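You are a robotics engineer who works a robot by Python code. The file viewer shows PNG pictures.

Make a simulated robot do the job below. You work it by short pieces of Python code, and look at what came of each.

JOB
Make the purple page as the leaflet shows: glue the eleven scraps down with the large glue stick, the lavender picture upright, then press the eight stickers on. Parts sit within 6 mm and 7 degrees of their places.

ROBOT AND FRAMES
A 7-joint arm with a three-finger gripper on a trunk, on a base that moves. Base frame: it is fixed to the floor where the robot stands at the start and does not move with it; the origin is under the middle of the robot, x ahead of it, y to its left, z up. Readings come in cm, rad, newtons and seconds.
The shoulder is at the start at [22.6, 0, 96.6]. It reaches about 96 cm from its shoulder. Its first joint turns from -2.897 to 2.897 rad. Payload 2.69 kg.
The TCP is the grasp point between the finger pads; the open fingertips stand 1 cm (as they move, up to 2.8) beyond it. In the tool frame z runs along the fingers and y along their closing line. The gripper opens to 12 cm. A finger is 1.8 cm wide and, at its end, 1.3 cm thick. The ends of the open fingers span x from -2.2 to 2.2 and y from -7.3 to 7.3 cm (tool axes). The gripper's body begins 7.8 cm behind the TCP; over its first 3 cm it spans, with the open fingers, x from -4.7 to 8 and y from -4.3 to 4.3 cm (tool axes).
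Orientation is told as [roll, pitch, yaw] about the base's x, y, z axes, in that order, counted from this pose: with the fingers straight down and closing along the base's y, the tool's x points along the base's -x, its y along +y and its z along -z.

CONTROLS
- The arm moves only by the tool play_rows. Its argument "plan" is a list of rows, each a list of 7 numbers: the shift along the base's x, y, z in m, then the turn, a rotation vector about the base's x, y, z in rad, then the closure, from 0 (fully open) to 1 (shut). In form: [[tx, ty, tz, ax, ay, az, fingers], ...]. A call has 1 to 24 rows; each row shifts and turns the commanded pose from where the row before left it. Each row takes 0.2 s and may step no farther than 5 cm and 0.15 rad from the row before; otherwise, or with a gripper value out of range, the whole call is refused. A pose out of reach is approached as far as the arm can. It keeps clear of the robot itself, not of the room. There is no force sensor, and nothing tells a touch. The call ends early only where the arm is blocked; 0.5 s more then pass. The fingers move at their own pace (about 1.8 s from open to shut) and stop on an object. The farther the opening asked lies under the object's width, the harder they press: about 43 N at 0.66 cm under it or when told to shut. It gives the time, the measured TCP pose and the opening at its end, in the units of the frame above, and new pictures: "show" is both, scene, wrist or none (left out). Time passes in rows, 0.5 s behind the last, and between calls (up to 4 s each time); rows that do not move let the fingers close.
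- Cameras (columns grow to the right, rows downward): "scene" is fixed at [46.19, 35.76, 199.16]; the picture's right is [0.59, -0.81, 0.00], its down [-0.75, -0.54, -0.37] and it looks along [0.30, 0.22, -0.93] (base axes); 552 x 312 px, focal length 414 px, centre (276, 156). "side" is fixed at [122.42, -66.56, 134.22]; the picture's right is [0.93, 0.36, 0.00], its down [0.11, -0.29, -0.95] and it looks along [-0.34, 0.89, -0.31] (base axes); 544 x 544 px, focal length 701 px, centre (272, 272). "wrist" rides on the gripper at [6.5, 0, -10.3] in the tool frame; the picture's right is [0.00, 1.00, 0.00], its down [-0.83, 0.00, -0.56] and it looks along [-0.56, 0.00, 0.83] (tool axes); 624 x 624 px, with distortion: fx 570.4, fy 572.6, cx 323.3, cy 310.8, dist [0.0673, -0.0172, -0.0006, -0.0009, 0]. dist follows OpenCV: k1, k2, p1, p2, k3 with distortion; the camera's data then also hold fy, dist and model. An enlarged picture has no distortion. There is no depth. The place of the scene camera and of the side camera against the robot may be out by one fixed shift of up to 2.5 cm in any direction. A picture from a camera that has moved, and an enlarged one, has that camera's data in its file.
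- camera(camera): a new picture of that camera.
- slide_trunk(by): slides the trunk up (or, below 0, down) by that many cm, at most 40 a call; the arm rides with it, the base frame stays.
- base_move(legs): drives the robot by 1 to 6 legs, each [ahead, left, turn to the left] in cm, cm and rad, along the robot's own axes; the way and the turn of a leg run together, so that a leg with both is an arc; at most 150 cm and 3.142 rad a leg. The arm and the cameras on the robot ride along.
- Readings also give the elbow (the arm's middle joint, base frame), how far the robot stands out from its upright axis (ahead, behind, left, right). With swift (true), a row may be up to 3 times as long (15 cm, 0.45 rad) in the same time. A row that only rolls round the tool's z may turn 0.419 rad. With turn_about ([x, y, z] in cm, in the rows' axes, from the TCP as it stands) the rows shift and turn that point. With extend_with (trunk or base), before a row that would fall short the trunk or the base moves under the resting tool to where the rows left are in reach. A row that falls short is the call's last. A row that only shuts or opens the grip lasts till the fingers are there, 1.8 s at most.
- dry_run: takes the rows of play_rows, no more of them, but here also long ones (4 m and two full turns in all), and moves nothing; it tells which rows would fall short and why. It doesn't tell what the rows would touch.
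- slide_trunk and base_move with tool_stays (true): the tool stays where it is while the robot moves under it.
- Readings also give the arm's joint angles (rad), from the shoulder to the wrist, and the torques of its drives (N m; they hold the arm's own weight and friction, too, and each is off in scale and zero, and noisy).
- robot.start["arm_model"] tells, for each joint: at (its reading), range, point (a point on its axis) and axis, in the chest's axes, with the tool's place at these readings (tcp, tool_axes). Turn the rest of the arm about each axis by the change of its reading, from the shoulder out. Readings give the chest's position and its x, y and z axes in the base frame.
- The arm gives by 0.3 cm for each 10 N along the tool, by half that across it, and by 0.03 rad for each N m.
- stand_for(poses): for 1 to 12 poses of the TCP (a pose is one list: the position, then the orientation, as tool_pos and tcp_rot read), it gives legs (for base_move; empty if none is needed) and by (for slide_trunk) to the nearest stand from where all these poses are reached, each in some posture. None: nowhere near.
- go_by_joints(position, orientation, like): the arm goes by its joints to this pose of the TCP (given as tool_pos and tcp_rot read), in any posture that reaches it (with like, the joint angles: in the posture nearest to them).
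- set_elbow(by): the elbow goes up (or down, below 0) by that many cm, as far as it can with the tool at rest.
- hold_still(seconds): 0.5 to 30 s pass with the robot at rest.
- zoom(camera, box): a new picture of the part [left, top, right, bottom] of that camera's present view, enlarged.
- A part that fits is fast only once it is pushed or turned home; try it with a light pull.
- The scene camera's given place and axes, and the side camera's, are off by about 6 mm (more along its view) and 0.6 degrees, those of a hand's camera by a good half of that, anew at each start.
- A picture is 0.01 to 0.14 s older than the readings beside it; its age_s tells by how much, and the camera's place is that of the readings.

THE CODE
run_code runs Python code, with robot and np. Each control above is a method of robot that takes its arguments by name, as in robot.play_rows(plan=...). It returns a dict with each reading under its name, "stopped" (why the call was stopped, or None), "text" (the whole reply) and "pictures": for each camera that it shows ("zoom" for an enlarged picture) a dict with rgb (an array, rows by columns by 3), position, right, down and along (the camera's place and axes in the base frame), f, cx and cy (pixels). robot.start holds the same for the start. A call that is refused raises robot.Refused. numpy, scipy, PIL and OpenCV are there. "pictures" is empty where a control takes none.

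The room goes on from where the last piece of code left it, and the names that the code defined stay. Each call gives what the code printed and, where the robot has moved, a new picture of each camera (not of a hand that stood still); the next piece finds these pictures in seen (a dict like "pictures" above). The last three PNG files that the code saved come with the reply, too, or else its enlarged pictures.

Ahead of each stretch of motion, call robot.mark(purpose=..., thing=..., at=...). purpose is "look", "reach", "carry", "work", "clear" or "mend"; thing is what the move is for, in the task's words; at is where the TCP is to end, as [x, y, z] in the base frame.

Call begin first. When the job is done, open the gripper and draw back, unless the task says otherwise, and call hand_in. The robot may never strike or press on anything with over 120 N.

Request:
begin()

```text
The code runs in /workdir/runs/start0.
time_s: 0.0
tool_pos: [54.53, 17.7, 111.78]
tcp_rot: [0.002, 0.0, 0.001]
gripper_width: 12.0
joint angles: [0.574, 2.147, -0.948, 1.681, -0.853, 2.011, -1.677]
joint torques: [0.26, 10.66, 6.5, -4.54, 0.02, -0.03, 0.01]
elbow: [48.73, -13.37, 117.72]
trunk travel left (down, up): [-54.3, 7.0]
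robot x, y, heading: [-0.05, -0.35, 0.002]
stands out: [59.3, 30.6, 30.6, 30.6]
chest position: [12.53, -0.13, 96.55]
chest axes: [[1.0, 0.0, 0.0], [0.0, 1.0, 0.0], [0.0, 0.0, 1.0]]
at 0 s; pictures: scene, wrist, side
```

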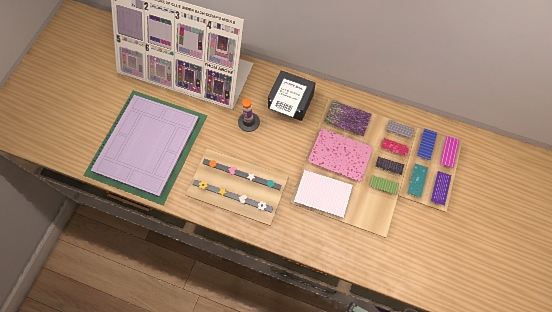

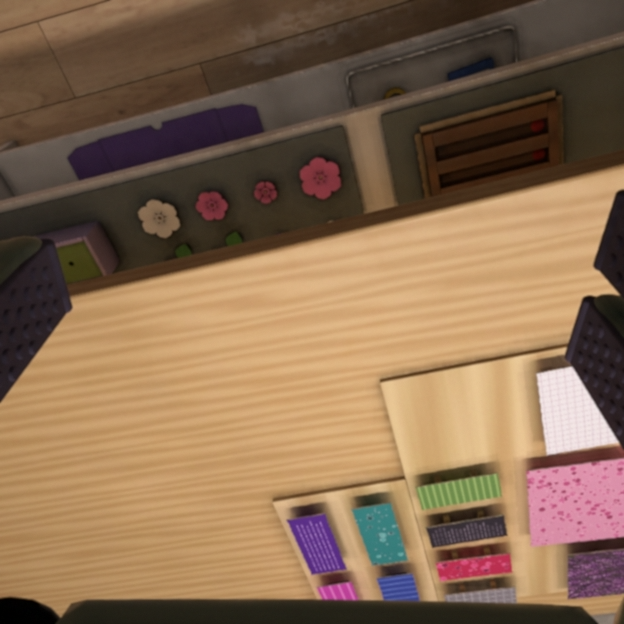

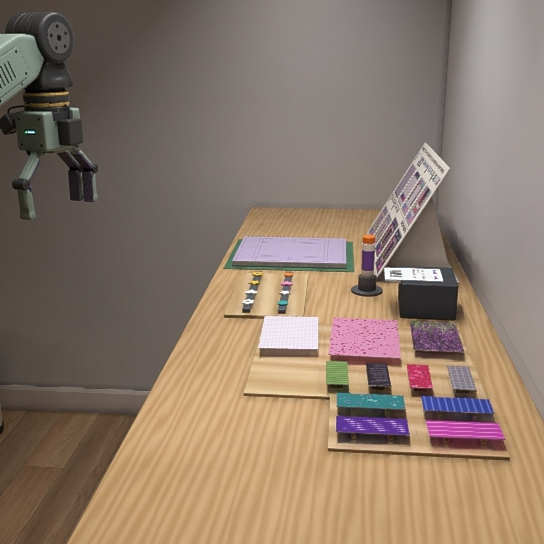

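```python
from PIL import Image
import cv2, json
print({k:(v if k not in('pictures',) else None) for k,v in robot.start.items()})
def save(p,name):
    Image.fromarray(p['rgb']).save(name)
def Z(cam,box,name=None):
    r=robot.zoom(camera=cam,box=box)
    p=r['pictures']['zoom']
    if name: save(p,name)
    return p
zl=Z('scene',[105,0,255,115],'leaf.png'); print(zl['rgb'].shape,{k:v for k,v in zl.items() if k!='rgb'})
z2=Z('scene',[225,60,325,140],'box.png')
z3=Z('scene',[280,90,480,245],'scr.png')
```

```text
{'stopped': None, 'text': 'time_s: 0.0\ntool_pos: [54.53, 17.7, 111.78]\ntcp_rot: [0.002, 0.0, 0.001]\ngripper_width: 12.0\njoint angles: [0.574, 2.147, -0.948, 1.681, -0.853, 2.011, -1.677]\njoint torques: [0.26, 10.66, 6.5, -4.54, 0.02, -0.03, 0.01]\nelbow: [48.73, -13.37, 117.72]\ntrunk travel left (down, up): [-54.3, 7.0]\nrobot x, y, heading: [-0.05, -0.35, 0.002]\nstands out: [59.3, 30.6, 30.6, 30.6]\nchest position: [12.53, -0.13, 96.55]\nchest axes: [[1.0, 0.0, 0.0], [0.0, 1.0, 0.0], [0.0, 0.0, 1.0]]', 'time_s': 0.0, 'tool_pos': [54.53, 17.7, 111.78], 'tcp_rot': [0.002, 0.0, 0.001], 'gripper_width': 12.0, 'joint angles': [0.574, 2.147, -0.948, 1.681, -0.853, 2.011, -1.677], 'joint torques': [0.26, 10.66, 6.5, -4.54, 0.02, -0.03, 0.01], 'elbow': [48.73, -13.37, 117.72], 'trunk travel left (down, up)': [-54.3, 7.0], 'robot x, y, heading': [-0.05, -0.35, 0.002], 'stands out': [59.3, 30.6, 30.6, 30.6], 'chest position': [12.53, -0.13, 96.55], 'chest axes': [[1.0, 0.0, 0.0], [0.0, 1.0, 0.0], [0.0, 0.0, 1.0]], 'pictures': None, 'arm_model': {'at': [0.57421, 2.14745, -0.94824, 1.6804, -0.85294, 2.00992, -1.67779], 'range': [[-2.86234, 2.86234], [-1.15192, 2.16421], [-2.56563, 2.56563], [0.03491, 2.56563], [-2.86234, 2.86234], [-2.00713, 2.00713], [-3.00197, 3.00197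]], 'point': [[10.0, 0.0, 10.0], [10.0, 0.0, 0.0], [17.6, -4.92, 5.89], [35.95, -13.38, 21.35], [39.6, -4.28, 28.36], [41.96, 17.73, 38.8], [41.96, 17.74, 31.8]], 'axis': [[0.0, 0.0, -1.0], [-0.5432, -0.8396, 0.0], [0.7039, -0.4554, 0.5452], [-0.6886, -0.249, 0.681], [0.0963, 0.8994, 0.4263], [-0.9943, 0.1068, -0.0005], [0.0007, 0.0012, -1.0]], 'slides': [False, False, False, False, False, False, False], 'tcp': [41.97, 17.76, 15.26], 'tool_axes': [[-1.0, -0.0001, -0.0007], [-0.0001, 1.0, 0.0012], [0.0007, 0.0012, -1.0]]}}
(312, 552, 3) {'position': array([ 46.19,  35.76, 199.16]), 'right': array([ 0.5857, -0.8106,  0.    ]), 'down': array([-0.7526, -0.5438, -0.3713]), 'along': array([ 0.301 ,  0.2175, -0.9285]), 'f': 1124.1, 'cx': 536.5, 'cy': 423.2, 'age_s': 0.112}
at 0 s; pictures: leaf.png, box.png, scr.png
```

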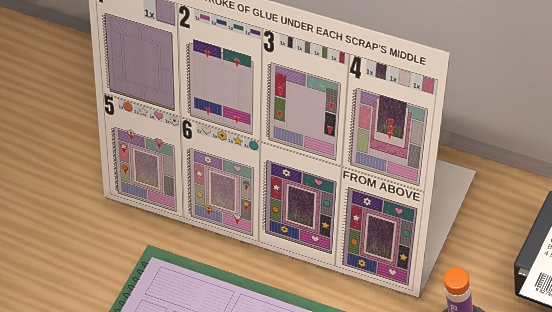

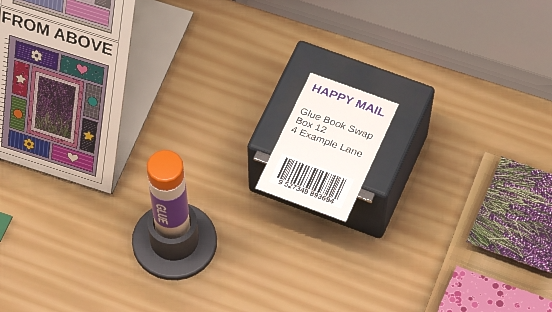

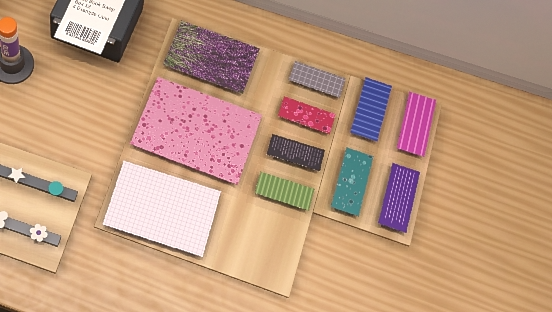

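```python
def up(p,name,s=2):
    im=cv2.resize(p['rgb'],None,fx=s,fy=s,interpolation=cv2.INTER_CUBIC)
    Image.fromarray(im).save(name)
a=Z('scene',[105,0,197,52]); b=Z('scene',[160,0,252,52]); c=Z('scene',[105,35,197,87]); d=Z('scene',[160,50,252,102])
im=np.vstack([np.hstack([a['rgb'],b['rgb']]),np.hstack([c['rgb'],d['rgb']])])
Image.fromarray(cv2.resize(im,None,fx=1.7,fy=1.7,interpolation=cv2.INTER_CUBIC)).save('leaf4.png')
s=Z('side',[360,135,460,285]); up(s,'leafside.png')
e=Z('scene',[70,80,230,215]); up(e,'page.png')
```

```text
at 0 s; pictures: leaf4.png, leafside.png, page.png
```

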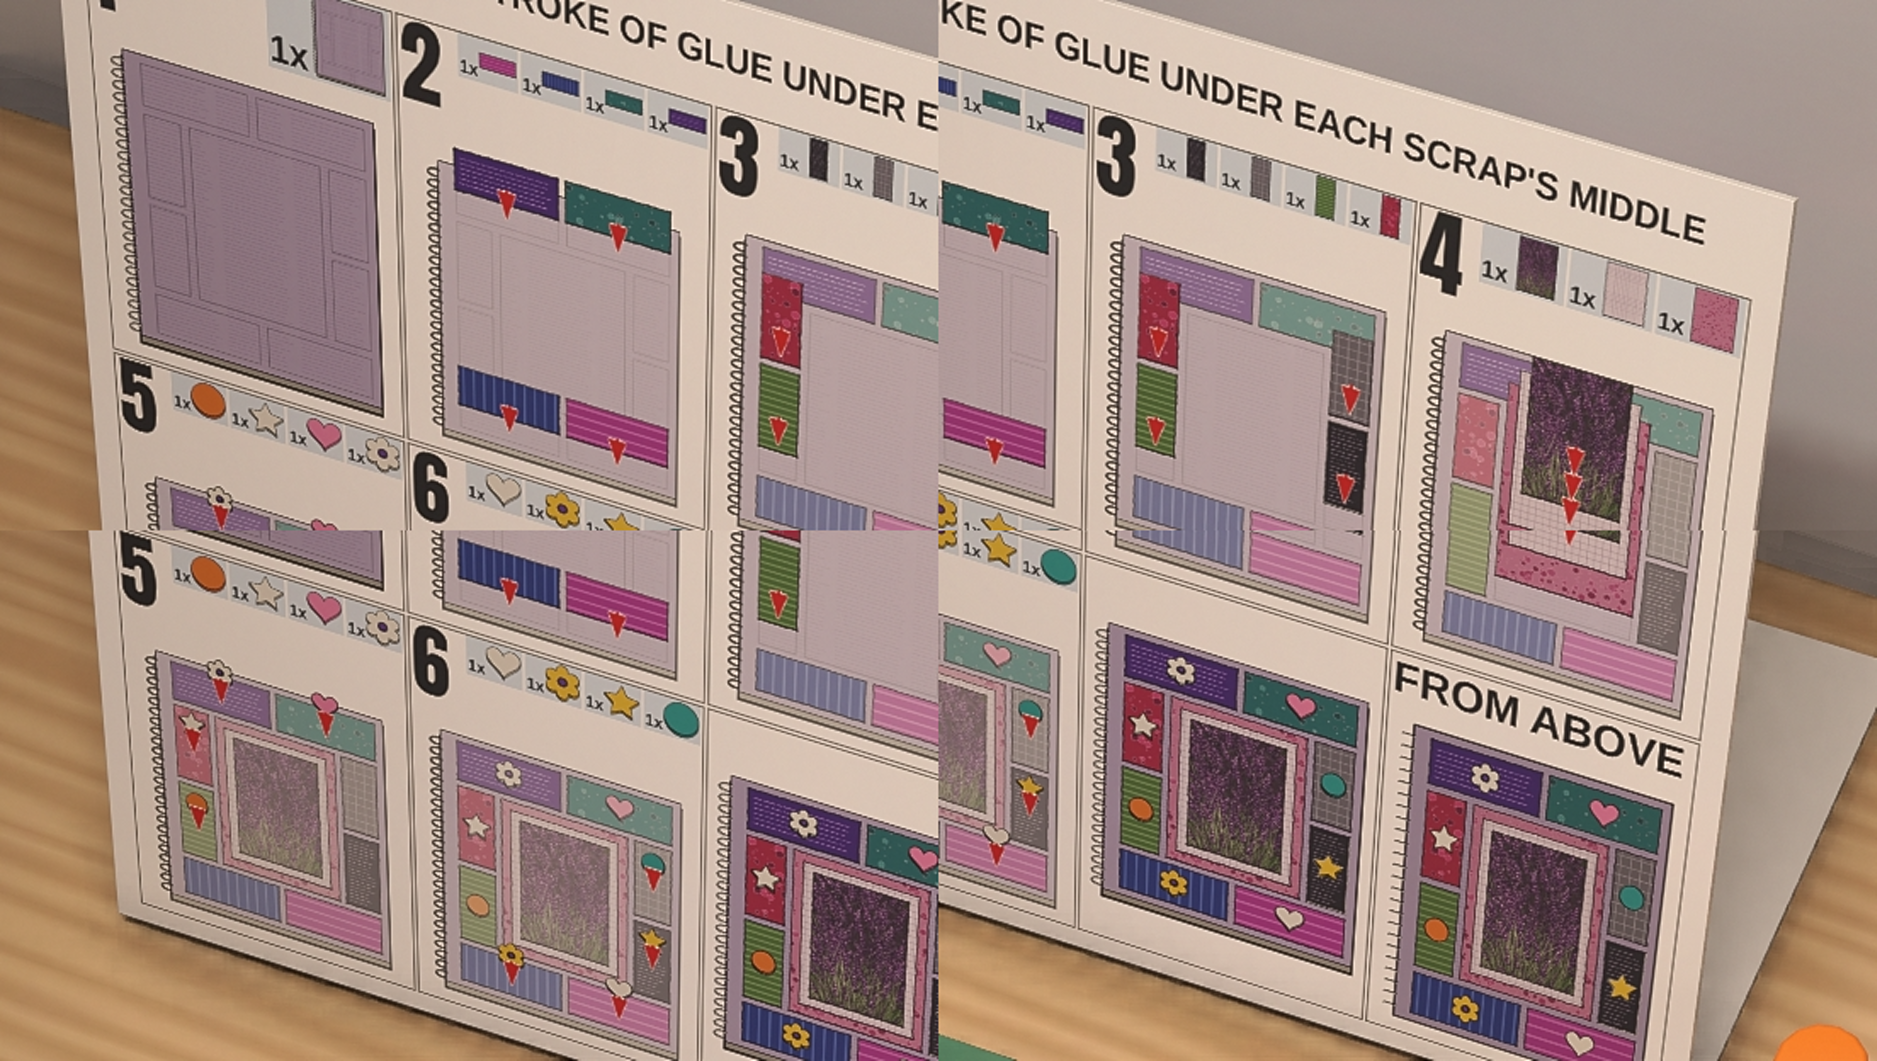

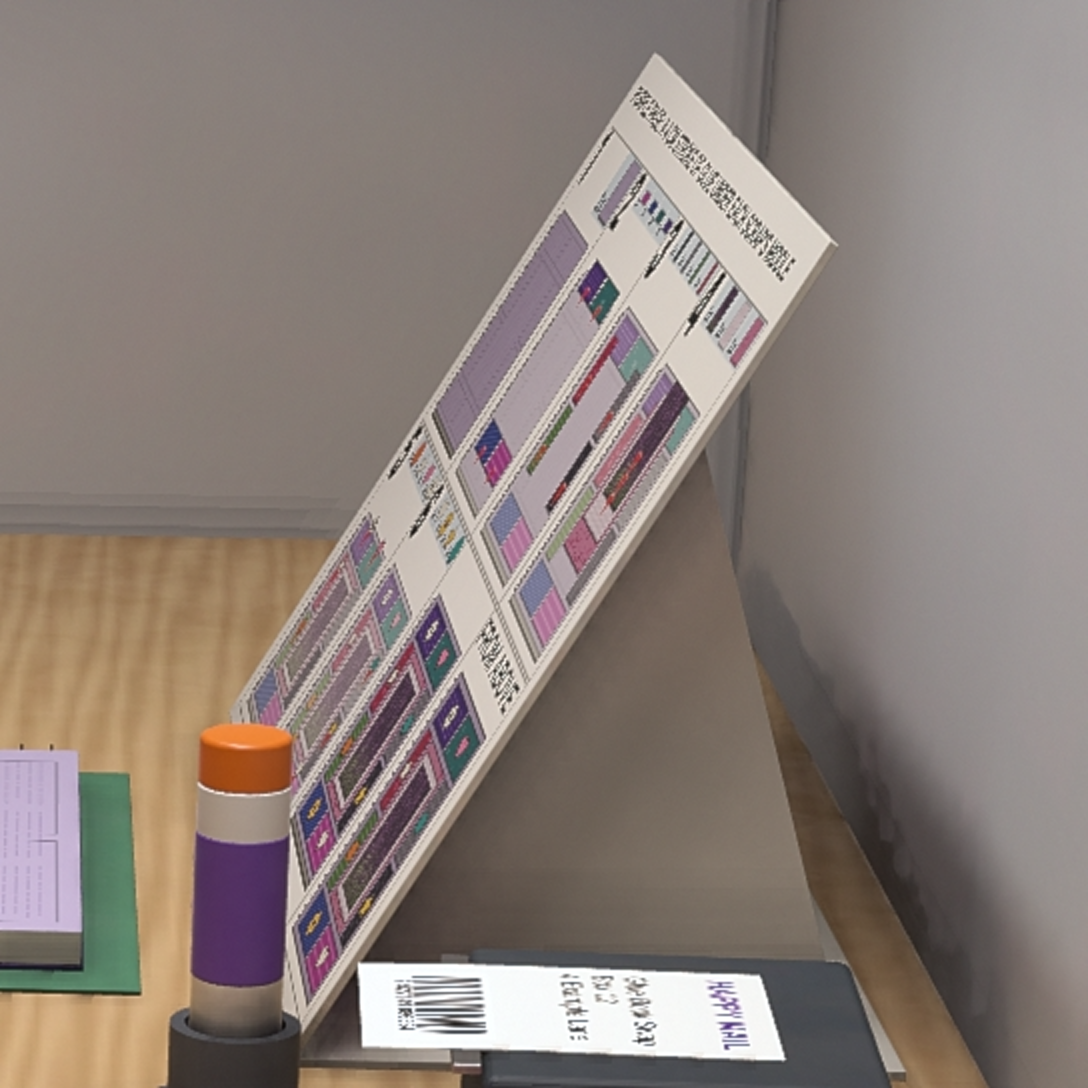

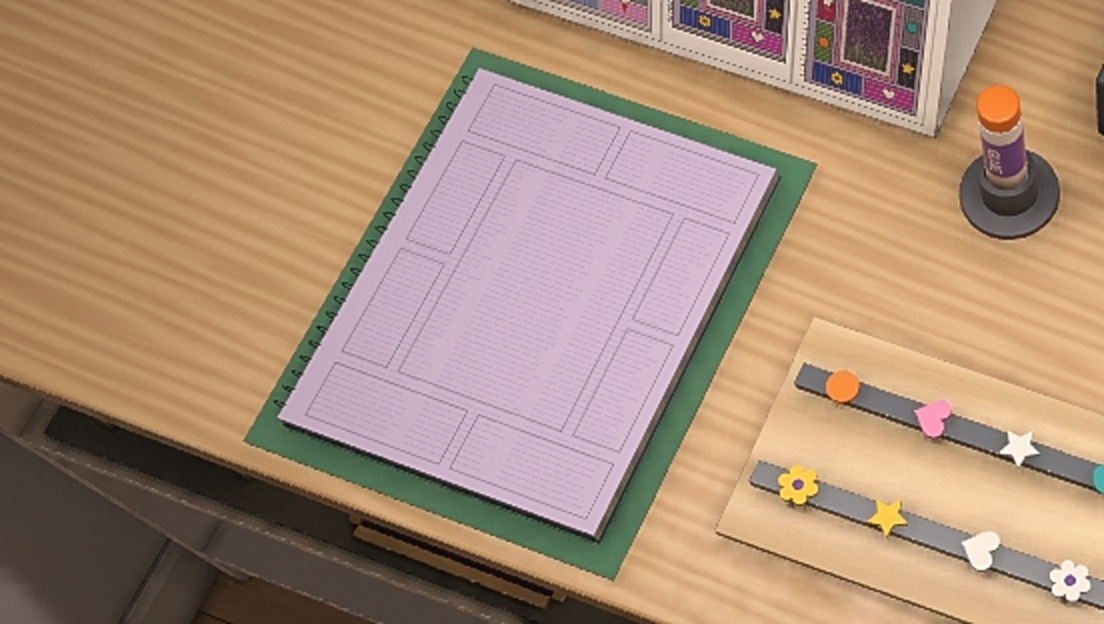

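```python
s=Z('side',[405,135,455,185])
print(s['f'],s['cx'],s['cy'])
up(s,'head.png')
hd=s
s=Z('side',[320,220,411,311]); up(s,'glue_side.png')
s=Z('side',[220,240,320,340]); up(s,'stick_side.png')
```

```text
7630.1 -1447.0 1490.6
at 0 s; pictures: head.png, glue_side.png, stick_side.png
```

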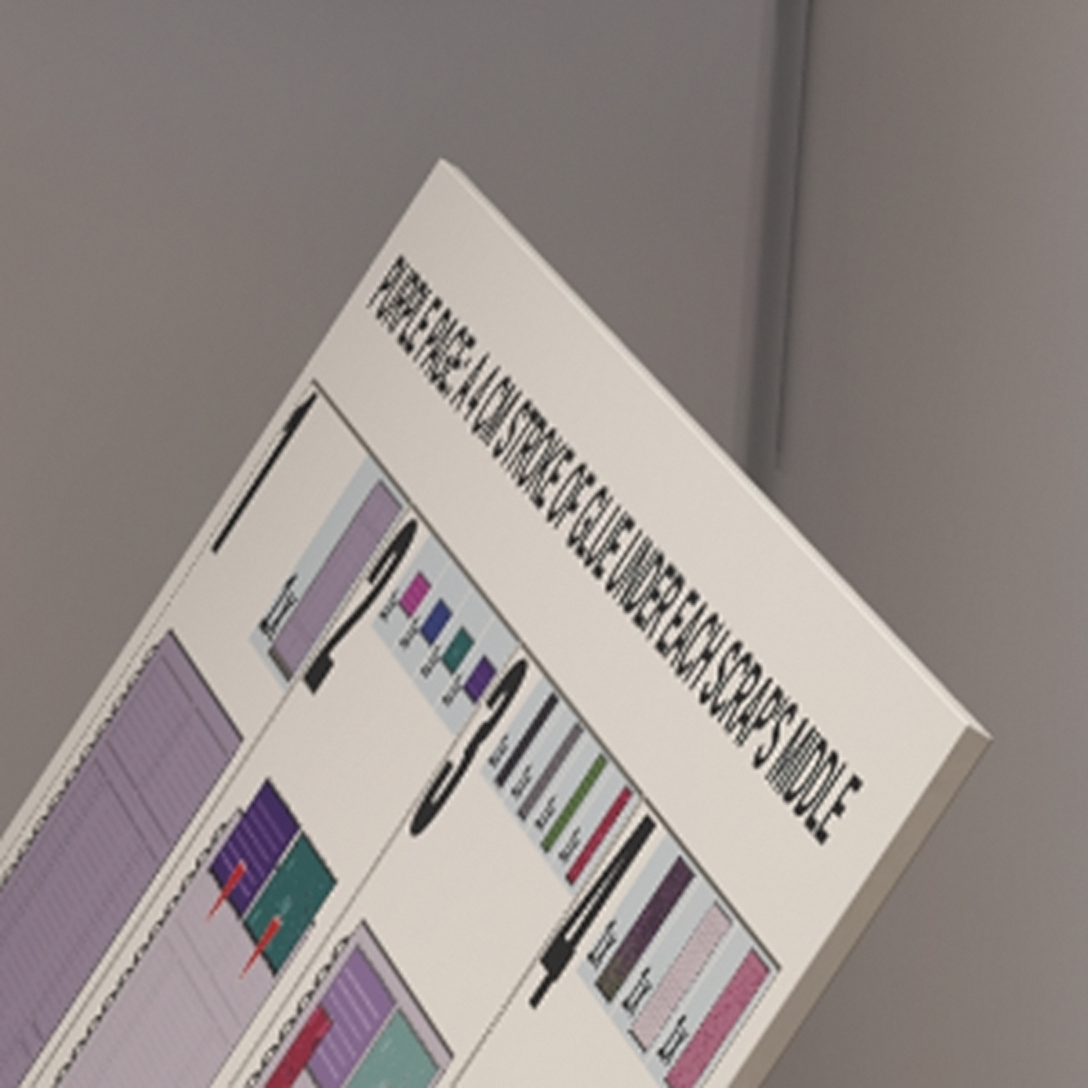

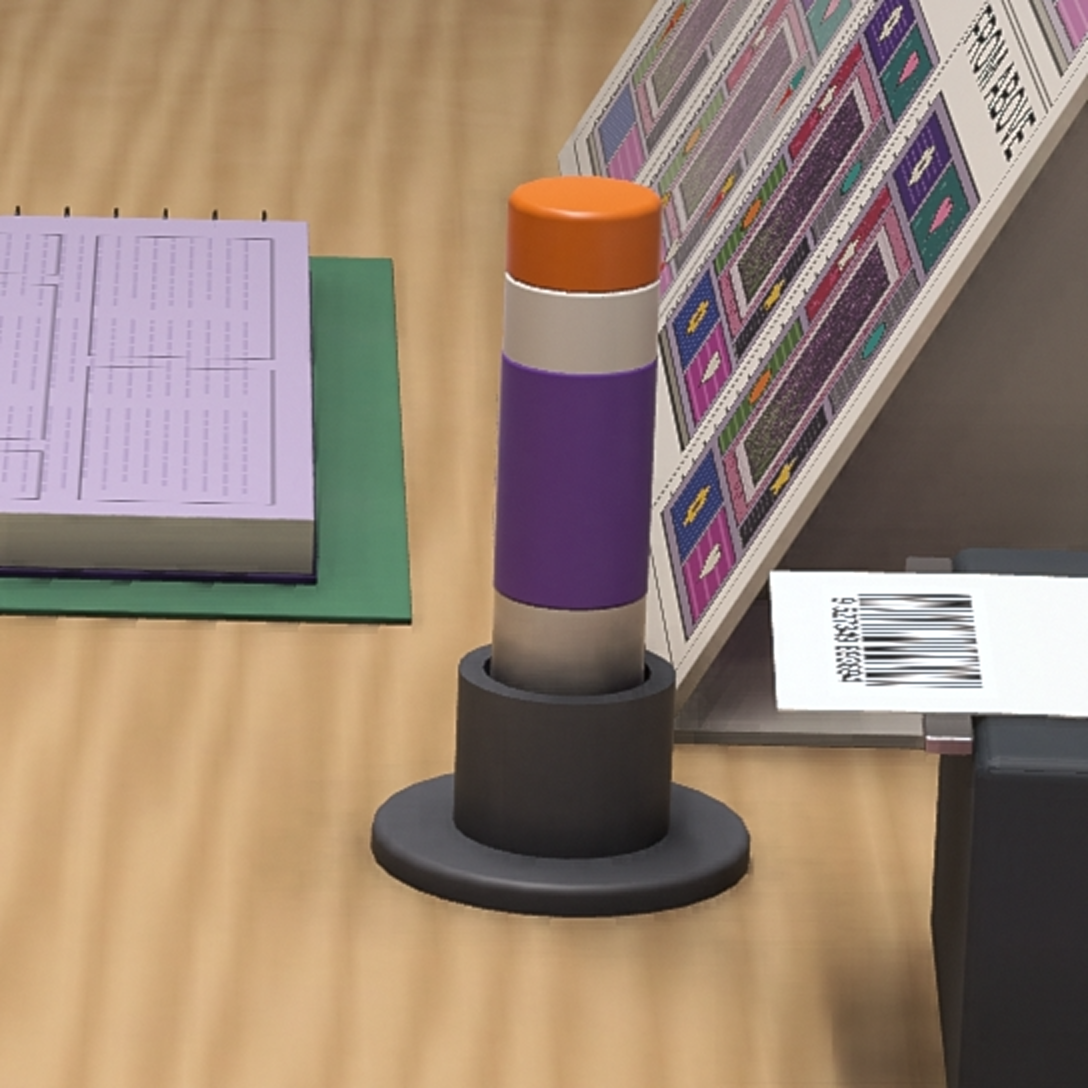

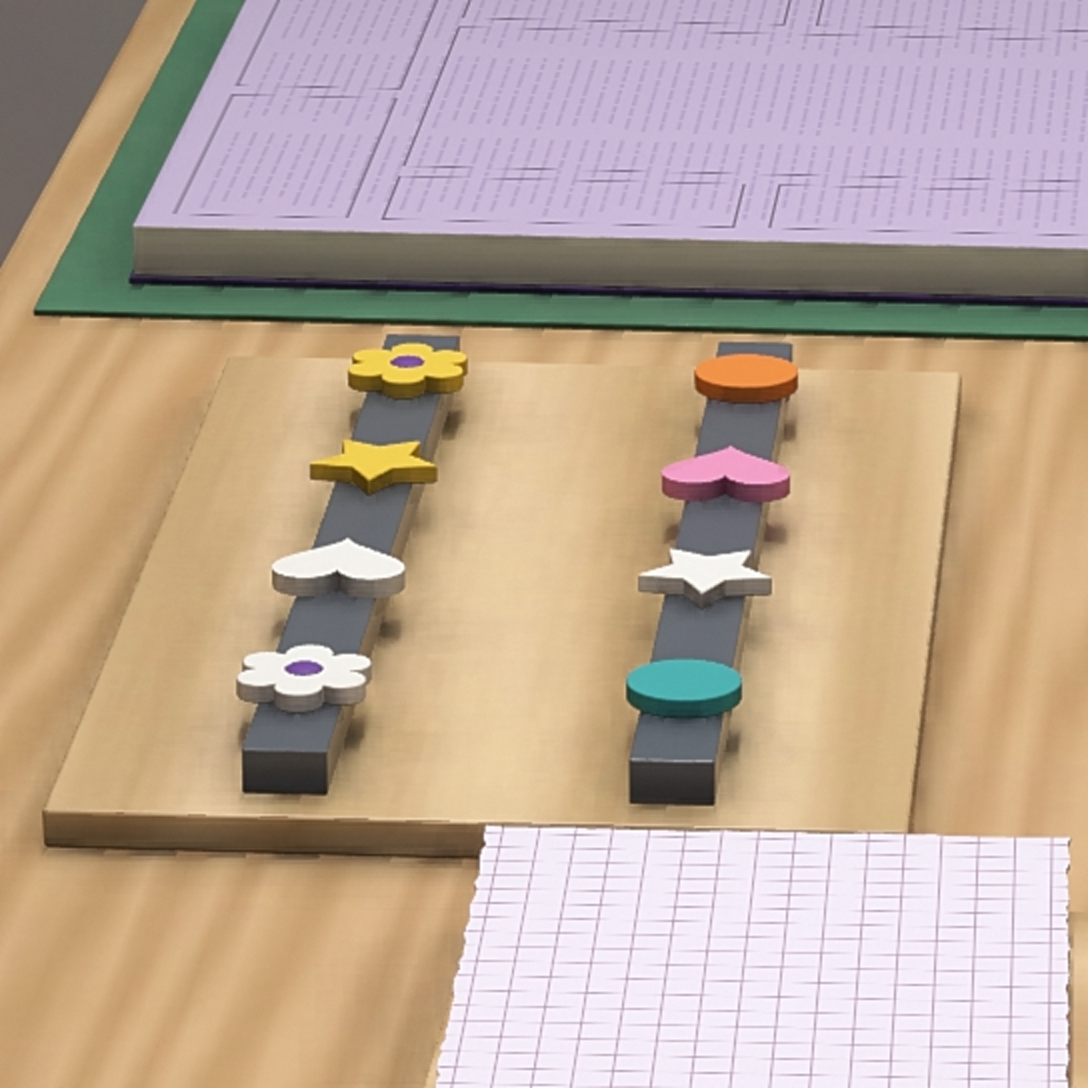

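```python
src=np.float32([[441,158],[968,724],[779,967],[313,381]])/2
dst=np.float32([[0,0],[1500,0],[1500,150],[0,150]])
H=cv2.getPerspectiveTransform(src,dst)
Image.fromarray(cv2.warpPerspective(hd['rgb'],H,(1520,200),flags=cv2.INTER_CUBIC)).save('head2.png')
s=Z('side',[240,300,380,440]); up(s,'s1.png')
s=Z('side',[370,310,520,460]); up(s,'s2.png')
```

```text
at 0 s; pictures: head2.png, s1.png, s2.png
```

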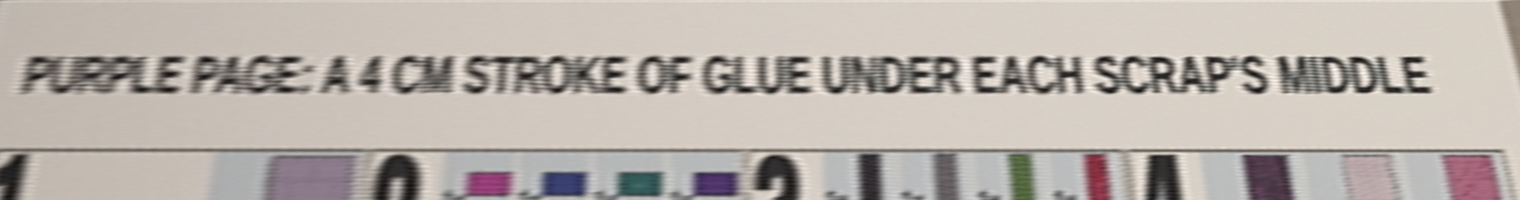

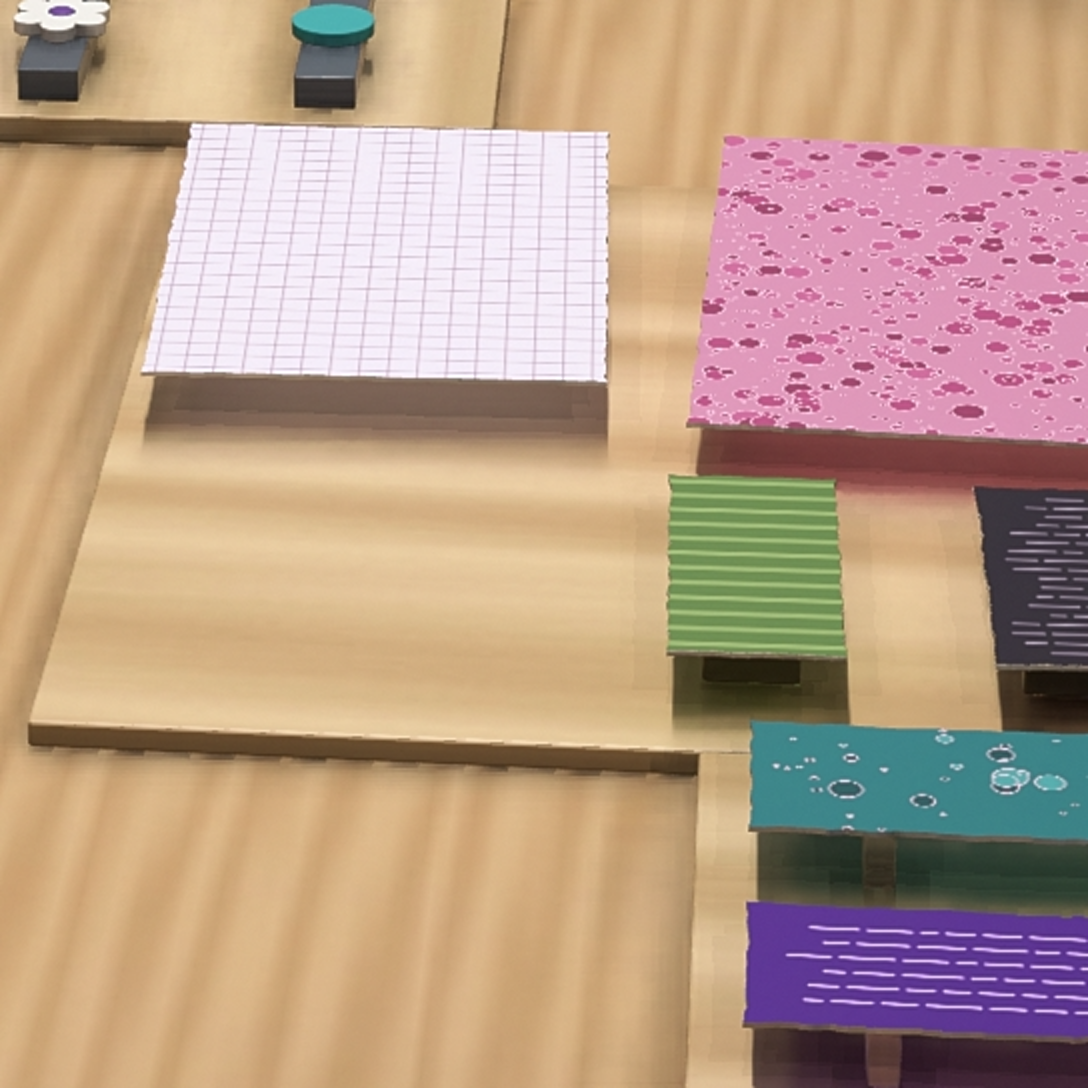

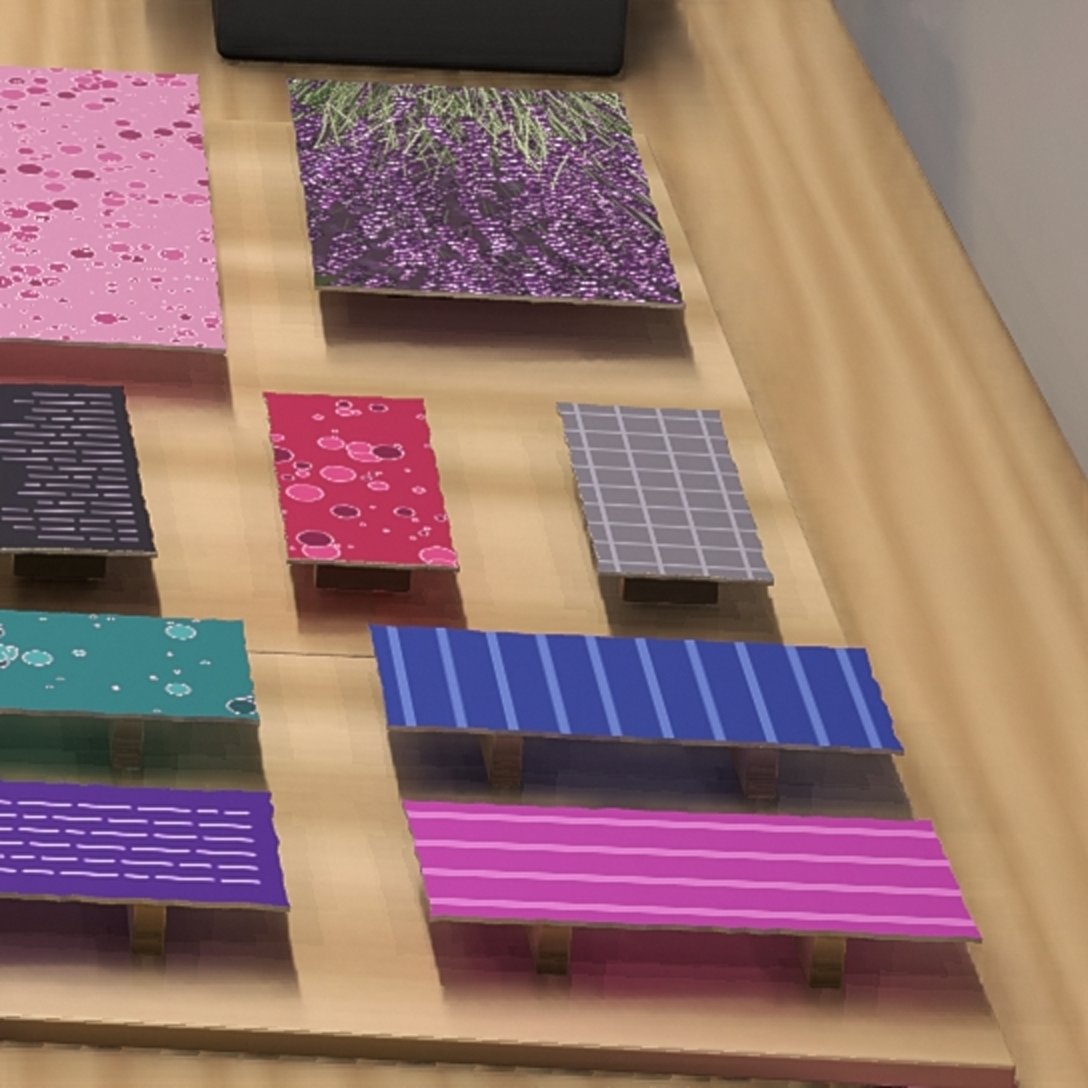

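```python
import time, pickle
def camd(p):
    d=dict(pos=np.array(p['position'],float),R=np.array([p['right'],p['down'],p['along']],float),f=float(p['f']),fy=float(p.get('fy',p['f'])),cx=float(p['cx']),cy=float(p['cy']),dist=np.array(p['dist'],float) if p.get('dist') is not None else None)
    U,_,Vt=np.linalg.svd(d['R']); d['R']=U@Vt
    return d
print({k:{a:b for a,b in v.items() if a!='rgb'} for k,v in robot.start['pictures'].items()})
def mosaic(cam,box,S=6):
    base=robot.start['pictures'][cam]; h,w=base['rgb'].shape[:2]
    tw,th=w/S,h/S
    x0,y0,x1,y1=box
    W,Hh=int((x1-x0)*S),int((y1-y0)*S)
    acc=np.zeros((Hh,W,3)); wt=np.zeros((Hh,W))
    F=base['f']*S; CX=(base['cx']-x0)*S; CY=(base['cy']-y0)*S
    nx=int(np.ceil((x1-x0-tw)/(tw*0.9)))+1; ny=int(np.ceil((y1-y0-th)/(th*0.9)))+1
    for yy in np.linspace(y0,y1-th,max(ny,1)):
        for xx in np.linspace(x0,x1-tw,max(nx,1)):
            p=Z(cam,[int(xx),int(yy),int(xx)+int(round(tw)),int(yy)+int(round(th))])
            s=F/p['f']
            # pixel-centre convention: continuous coords, pixel i covers [i,i+1)
            M=np.array([[s,0,CX-s*p['cx']+0.5*s-0.5],[0,s,CY-s*p['cy']+0.5*s-0.5]])
            im=cv2.warpAffine(p['rgb'].astype(np.float32),M,(W,Hh),flags=cv2.INTER_CUBIC,borderMode=cv2.BORDER_REPLICATE)
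            m=np.ones((h,w),np.float32); m=cv2.warpAffine(m,M,(W,Hh))
            acc+=im*m[...,None]; wt+=m
    out=dict(base); out['rgb']=np.clip(acc/np.maximum(wt,1e-6)[...,None],0,255).astype(np.uint8); out['f']=F; out['cx']=CX; out['cy']=CY
    return out
t=time.time()
MS=mosaic('scene',[70,0,480,250]); print(time.time()-t)
MD=mosaic('side',[200,190,530,480]); print(time.time()-t)
save(MS,'MS.png'); save(MD,'MD.png')
pickle.dump((MS,MD),open('mos.pkl','wb'))
```

```text
{'scene': {'position': array([ 46.19,  35.76, 199.16]), 'right': array([ 0.5857, -0.8106,  0.    ]), 'down': array([-0.7526, -0.5438, -0.3713]), 'along': array([ 0.301 ,  0.2175, -0.9285]), 'f': 414.3, 'cx': 276.0, 'cy': 156.0, 'age_s': 0.112}, 'wrist': {'position': array([ 48.09,  17.69, 122.11]), 'right': array([-5.4e-03,  1.0e+00,  2.0e-04]), 'down': array([0.8309, 0.0043, 0.5563]), 'along': array([ 0.5563,  0.0032, -0.831 ]), 'f': 570.4, 'cx': 323.3, 'cy': 310.8, 'fy': 572.6, 'dist': array([ 0.0673, -0.0172, -0.0006, -0.0009,  0.    ]), 'model': 'radial', 'age_s': 0.118}, 'side': {'position': array([122.42, -66.56, 134.22]), 'right': array([0.9347, 0.3553, 0.    ]), 'down': array([ 0.1117, -0.2938, -0.9493]), 'along': array([-0.3373,  0.8874, -0.3143]), 'f': 701.3, 'cx': 272.0, 'cy': 272.0, 'age_s': 0.131}}
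31.175504207611084
51.11577105522156
at 0 s; pictures: MD.png
```

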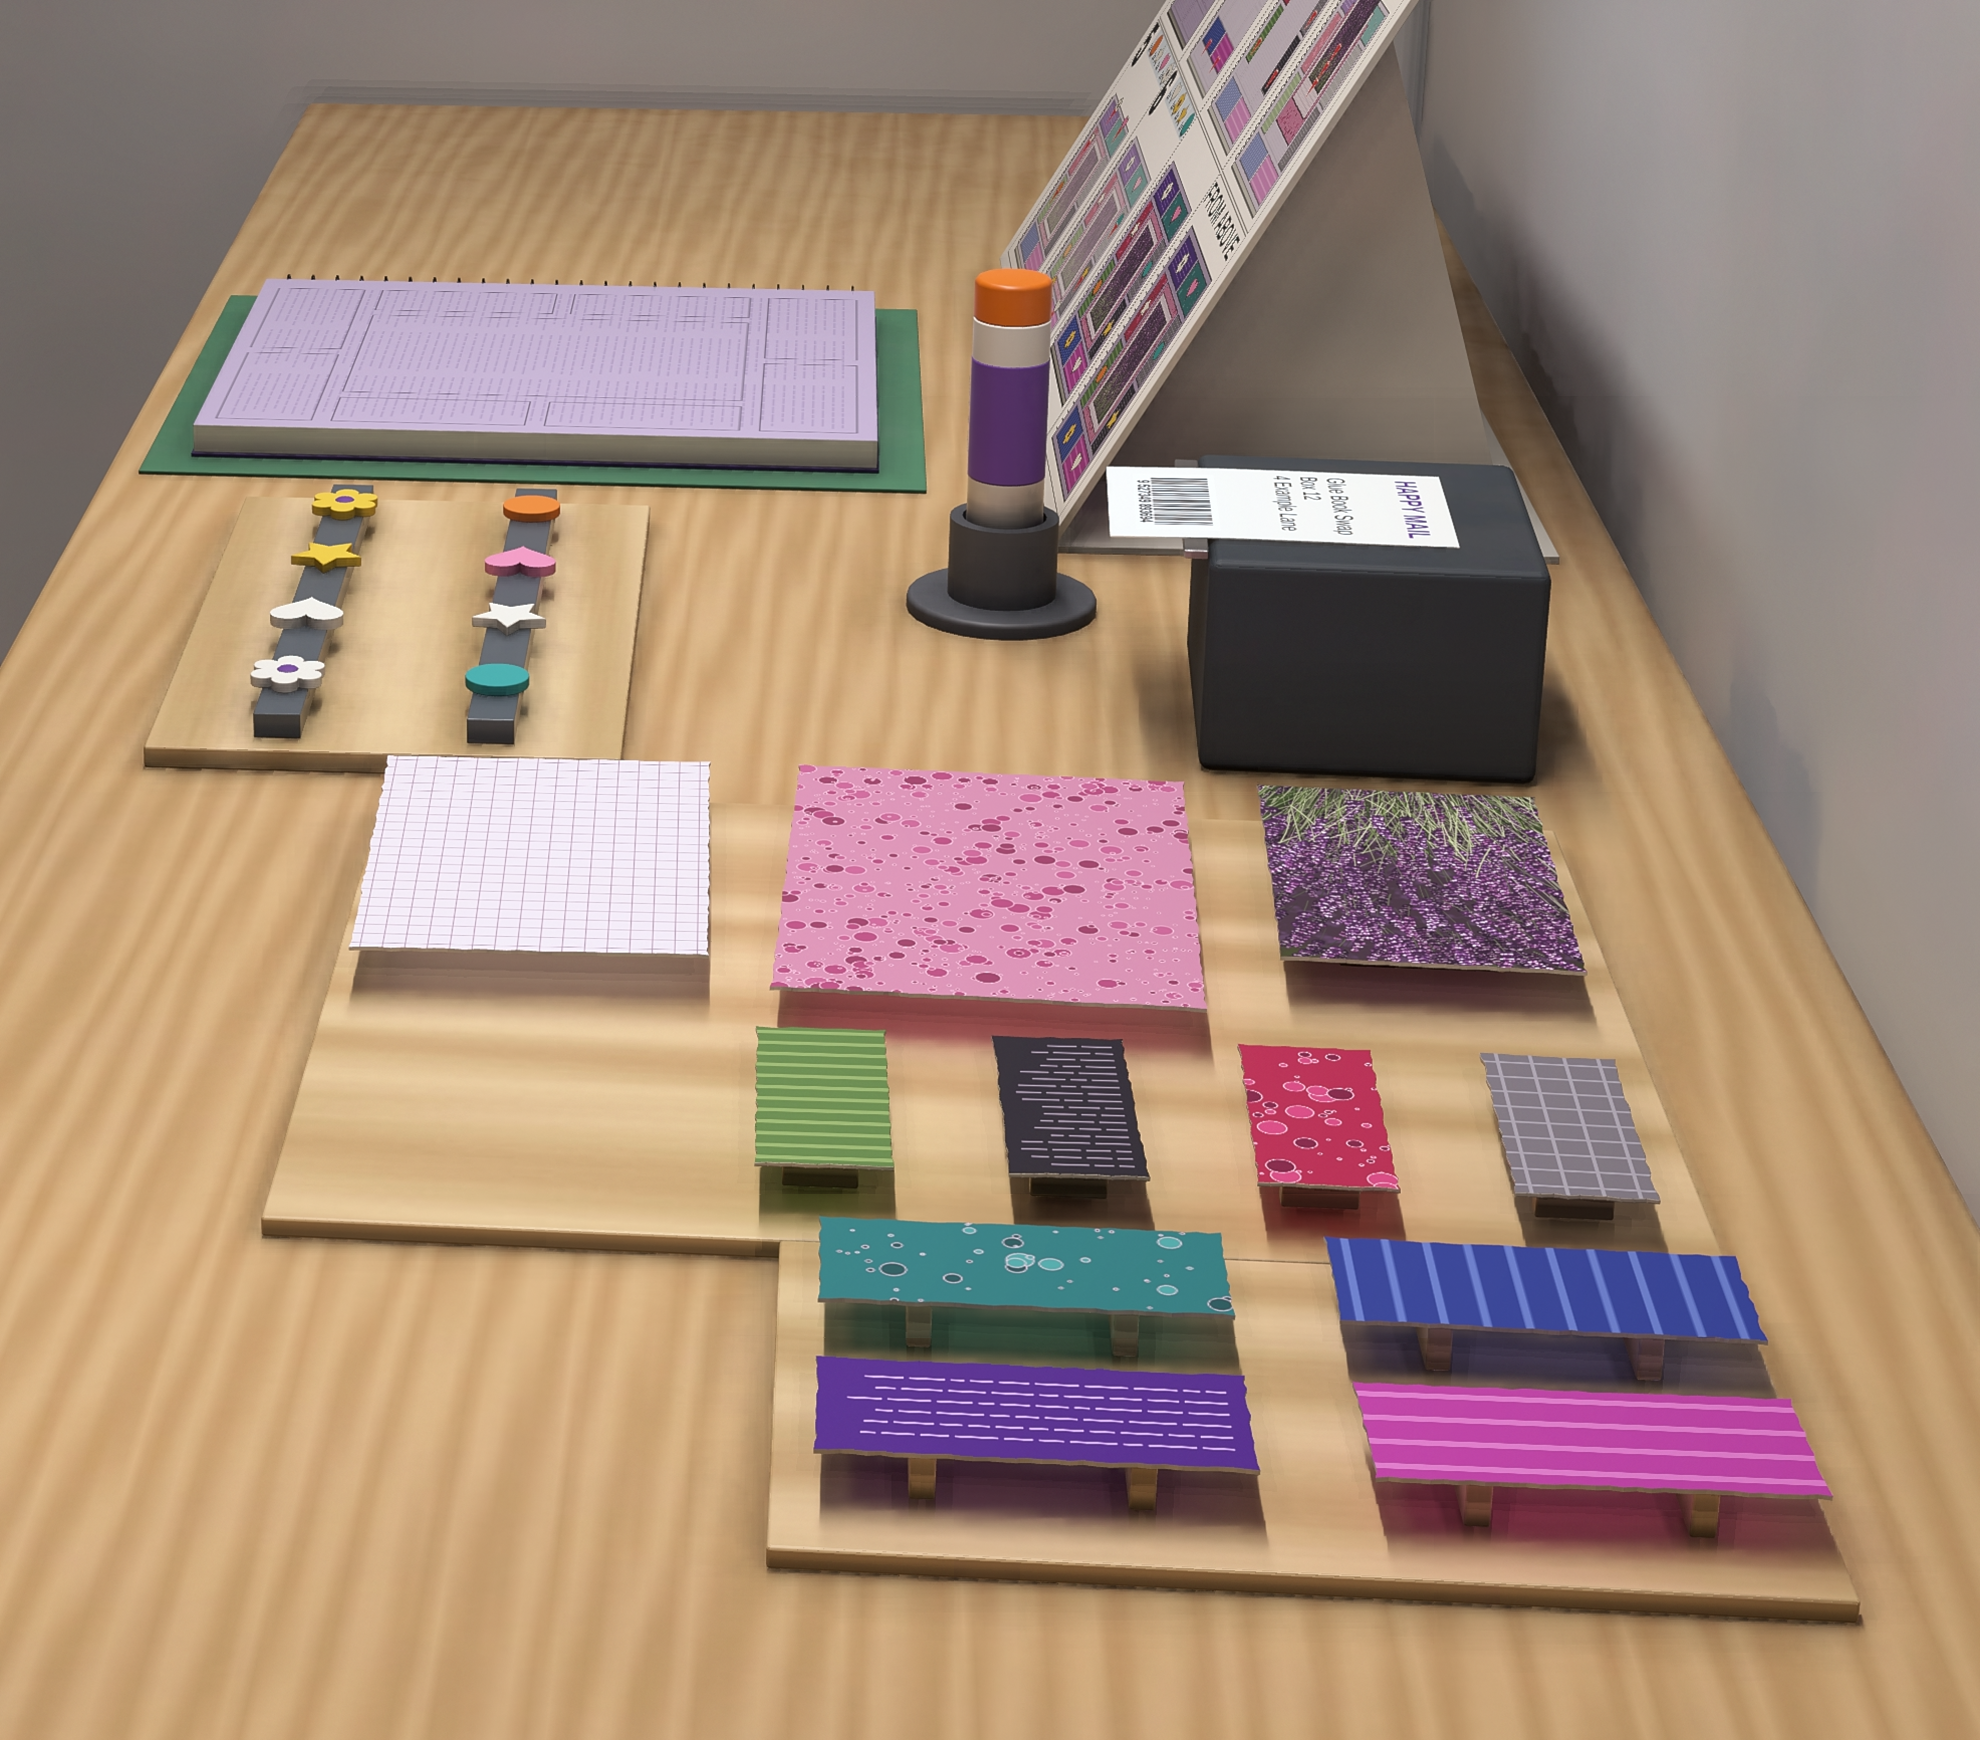

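View /workdir/runs/start0/MS.png

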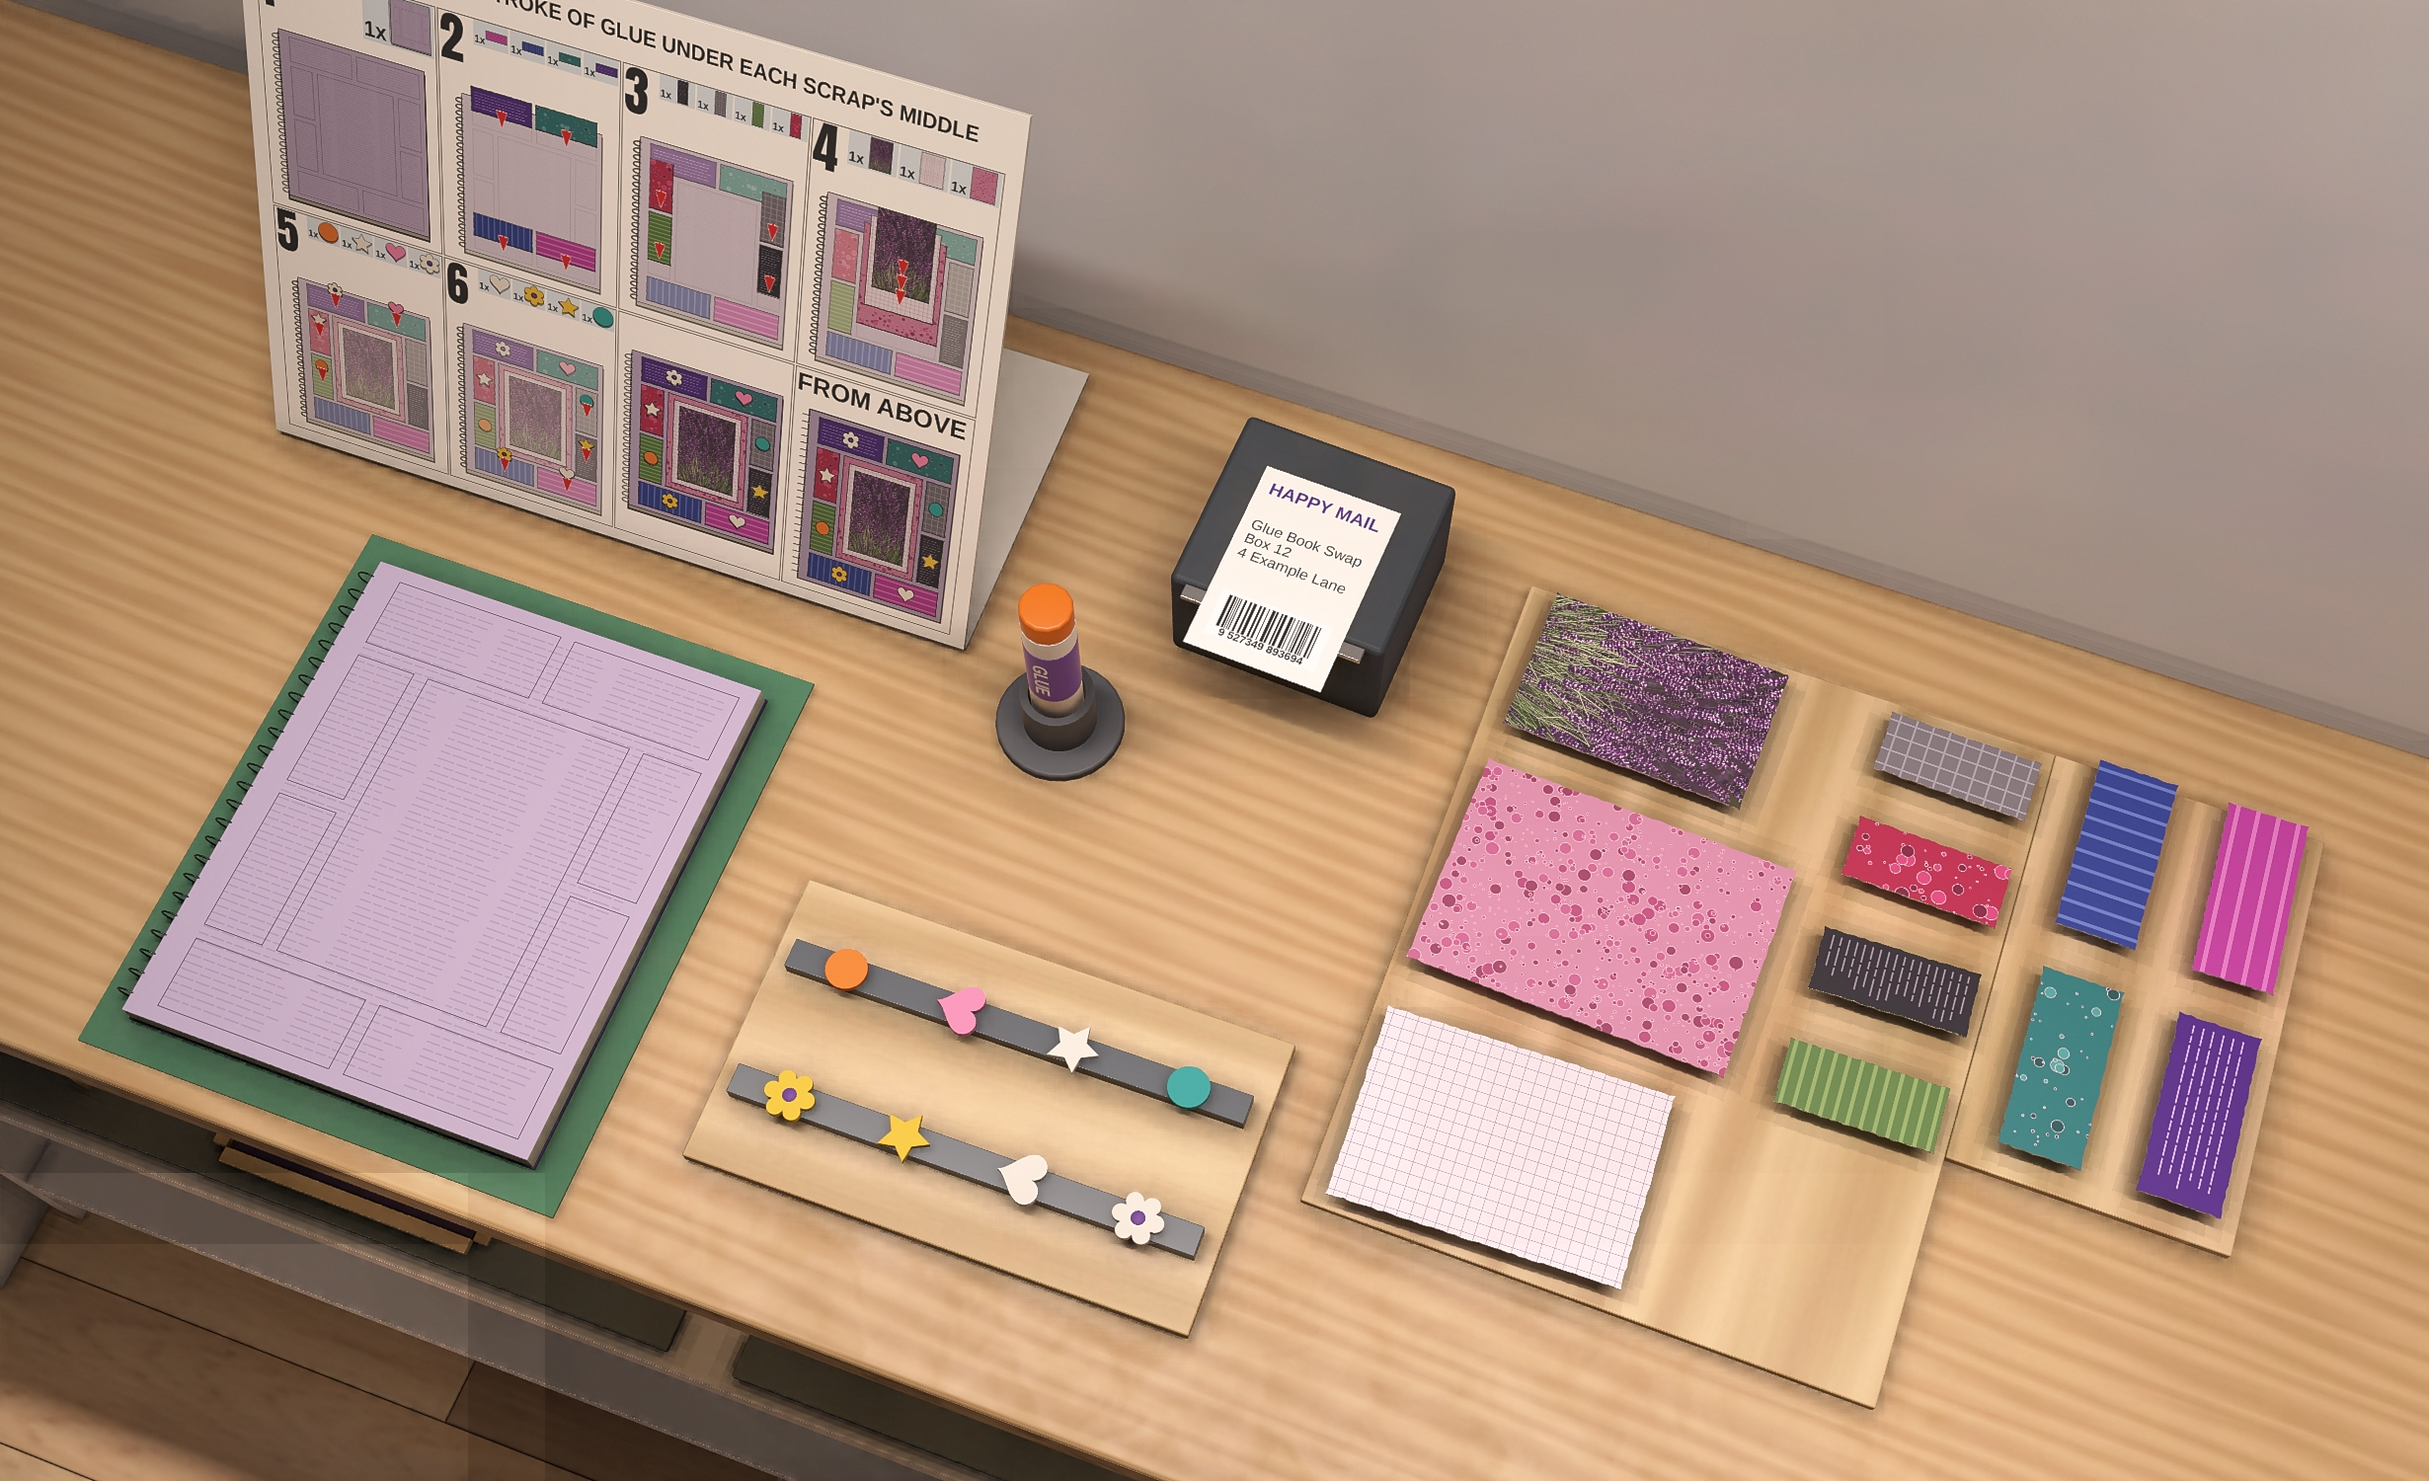

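```python
W0=Z('wrist',[0,0,624,624]); print({k:v for k,v in W0.items() if k!='rgb'})
W0z=Z('wrist',[270,290,624,624]); print({k:v for k,v in W0z.items() if k!='rgb'}); up(W0z,'w0z.png')
```

```text
{'position': array([ 48.09,  17.69, 122.11]), 'right': array([-5.4e-03,  1.0e+00,  2.0e-04]), 'down': array([0.8309, 0.0043, 0.5563]), 'along': array([ 0.5563,  0.0032, -0.831 ]), 'f': 580.8, 'cx': 322.4, 'cy': 310.5, 'age_s': 0.118}
{'position': array([ 48.09,  17.69, 122.11]), 'right': array([-5.4e-03,  1.0e+00,  2.0e-04]), 'down': array([0.8309, 0.0043, 0.5563]), 'along': array([ 0.5563,  0.0032, -0.831 ]), 'f': 1018.7, 'cx': 95.0, 'cy': 56.6, 'age_s': 0.118}
at 0 s; pictures: w0z.png
```

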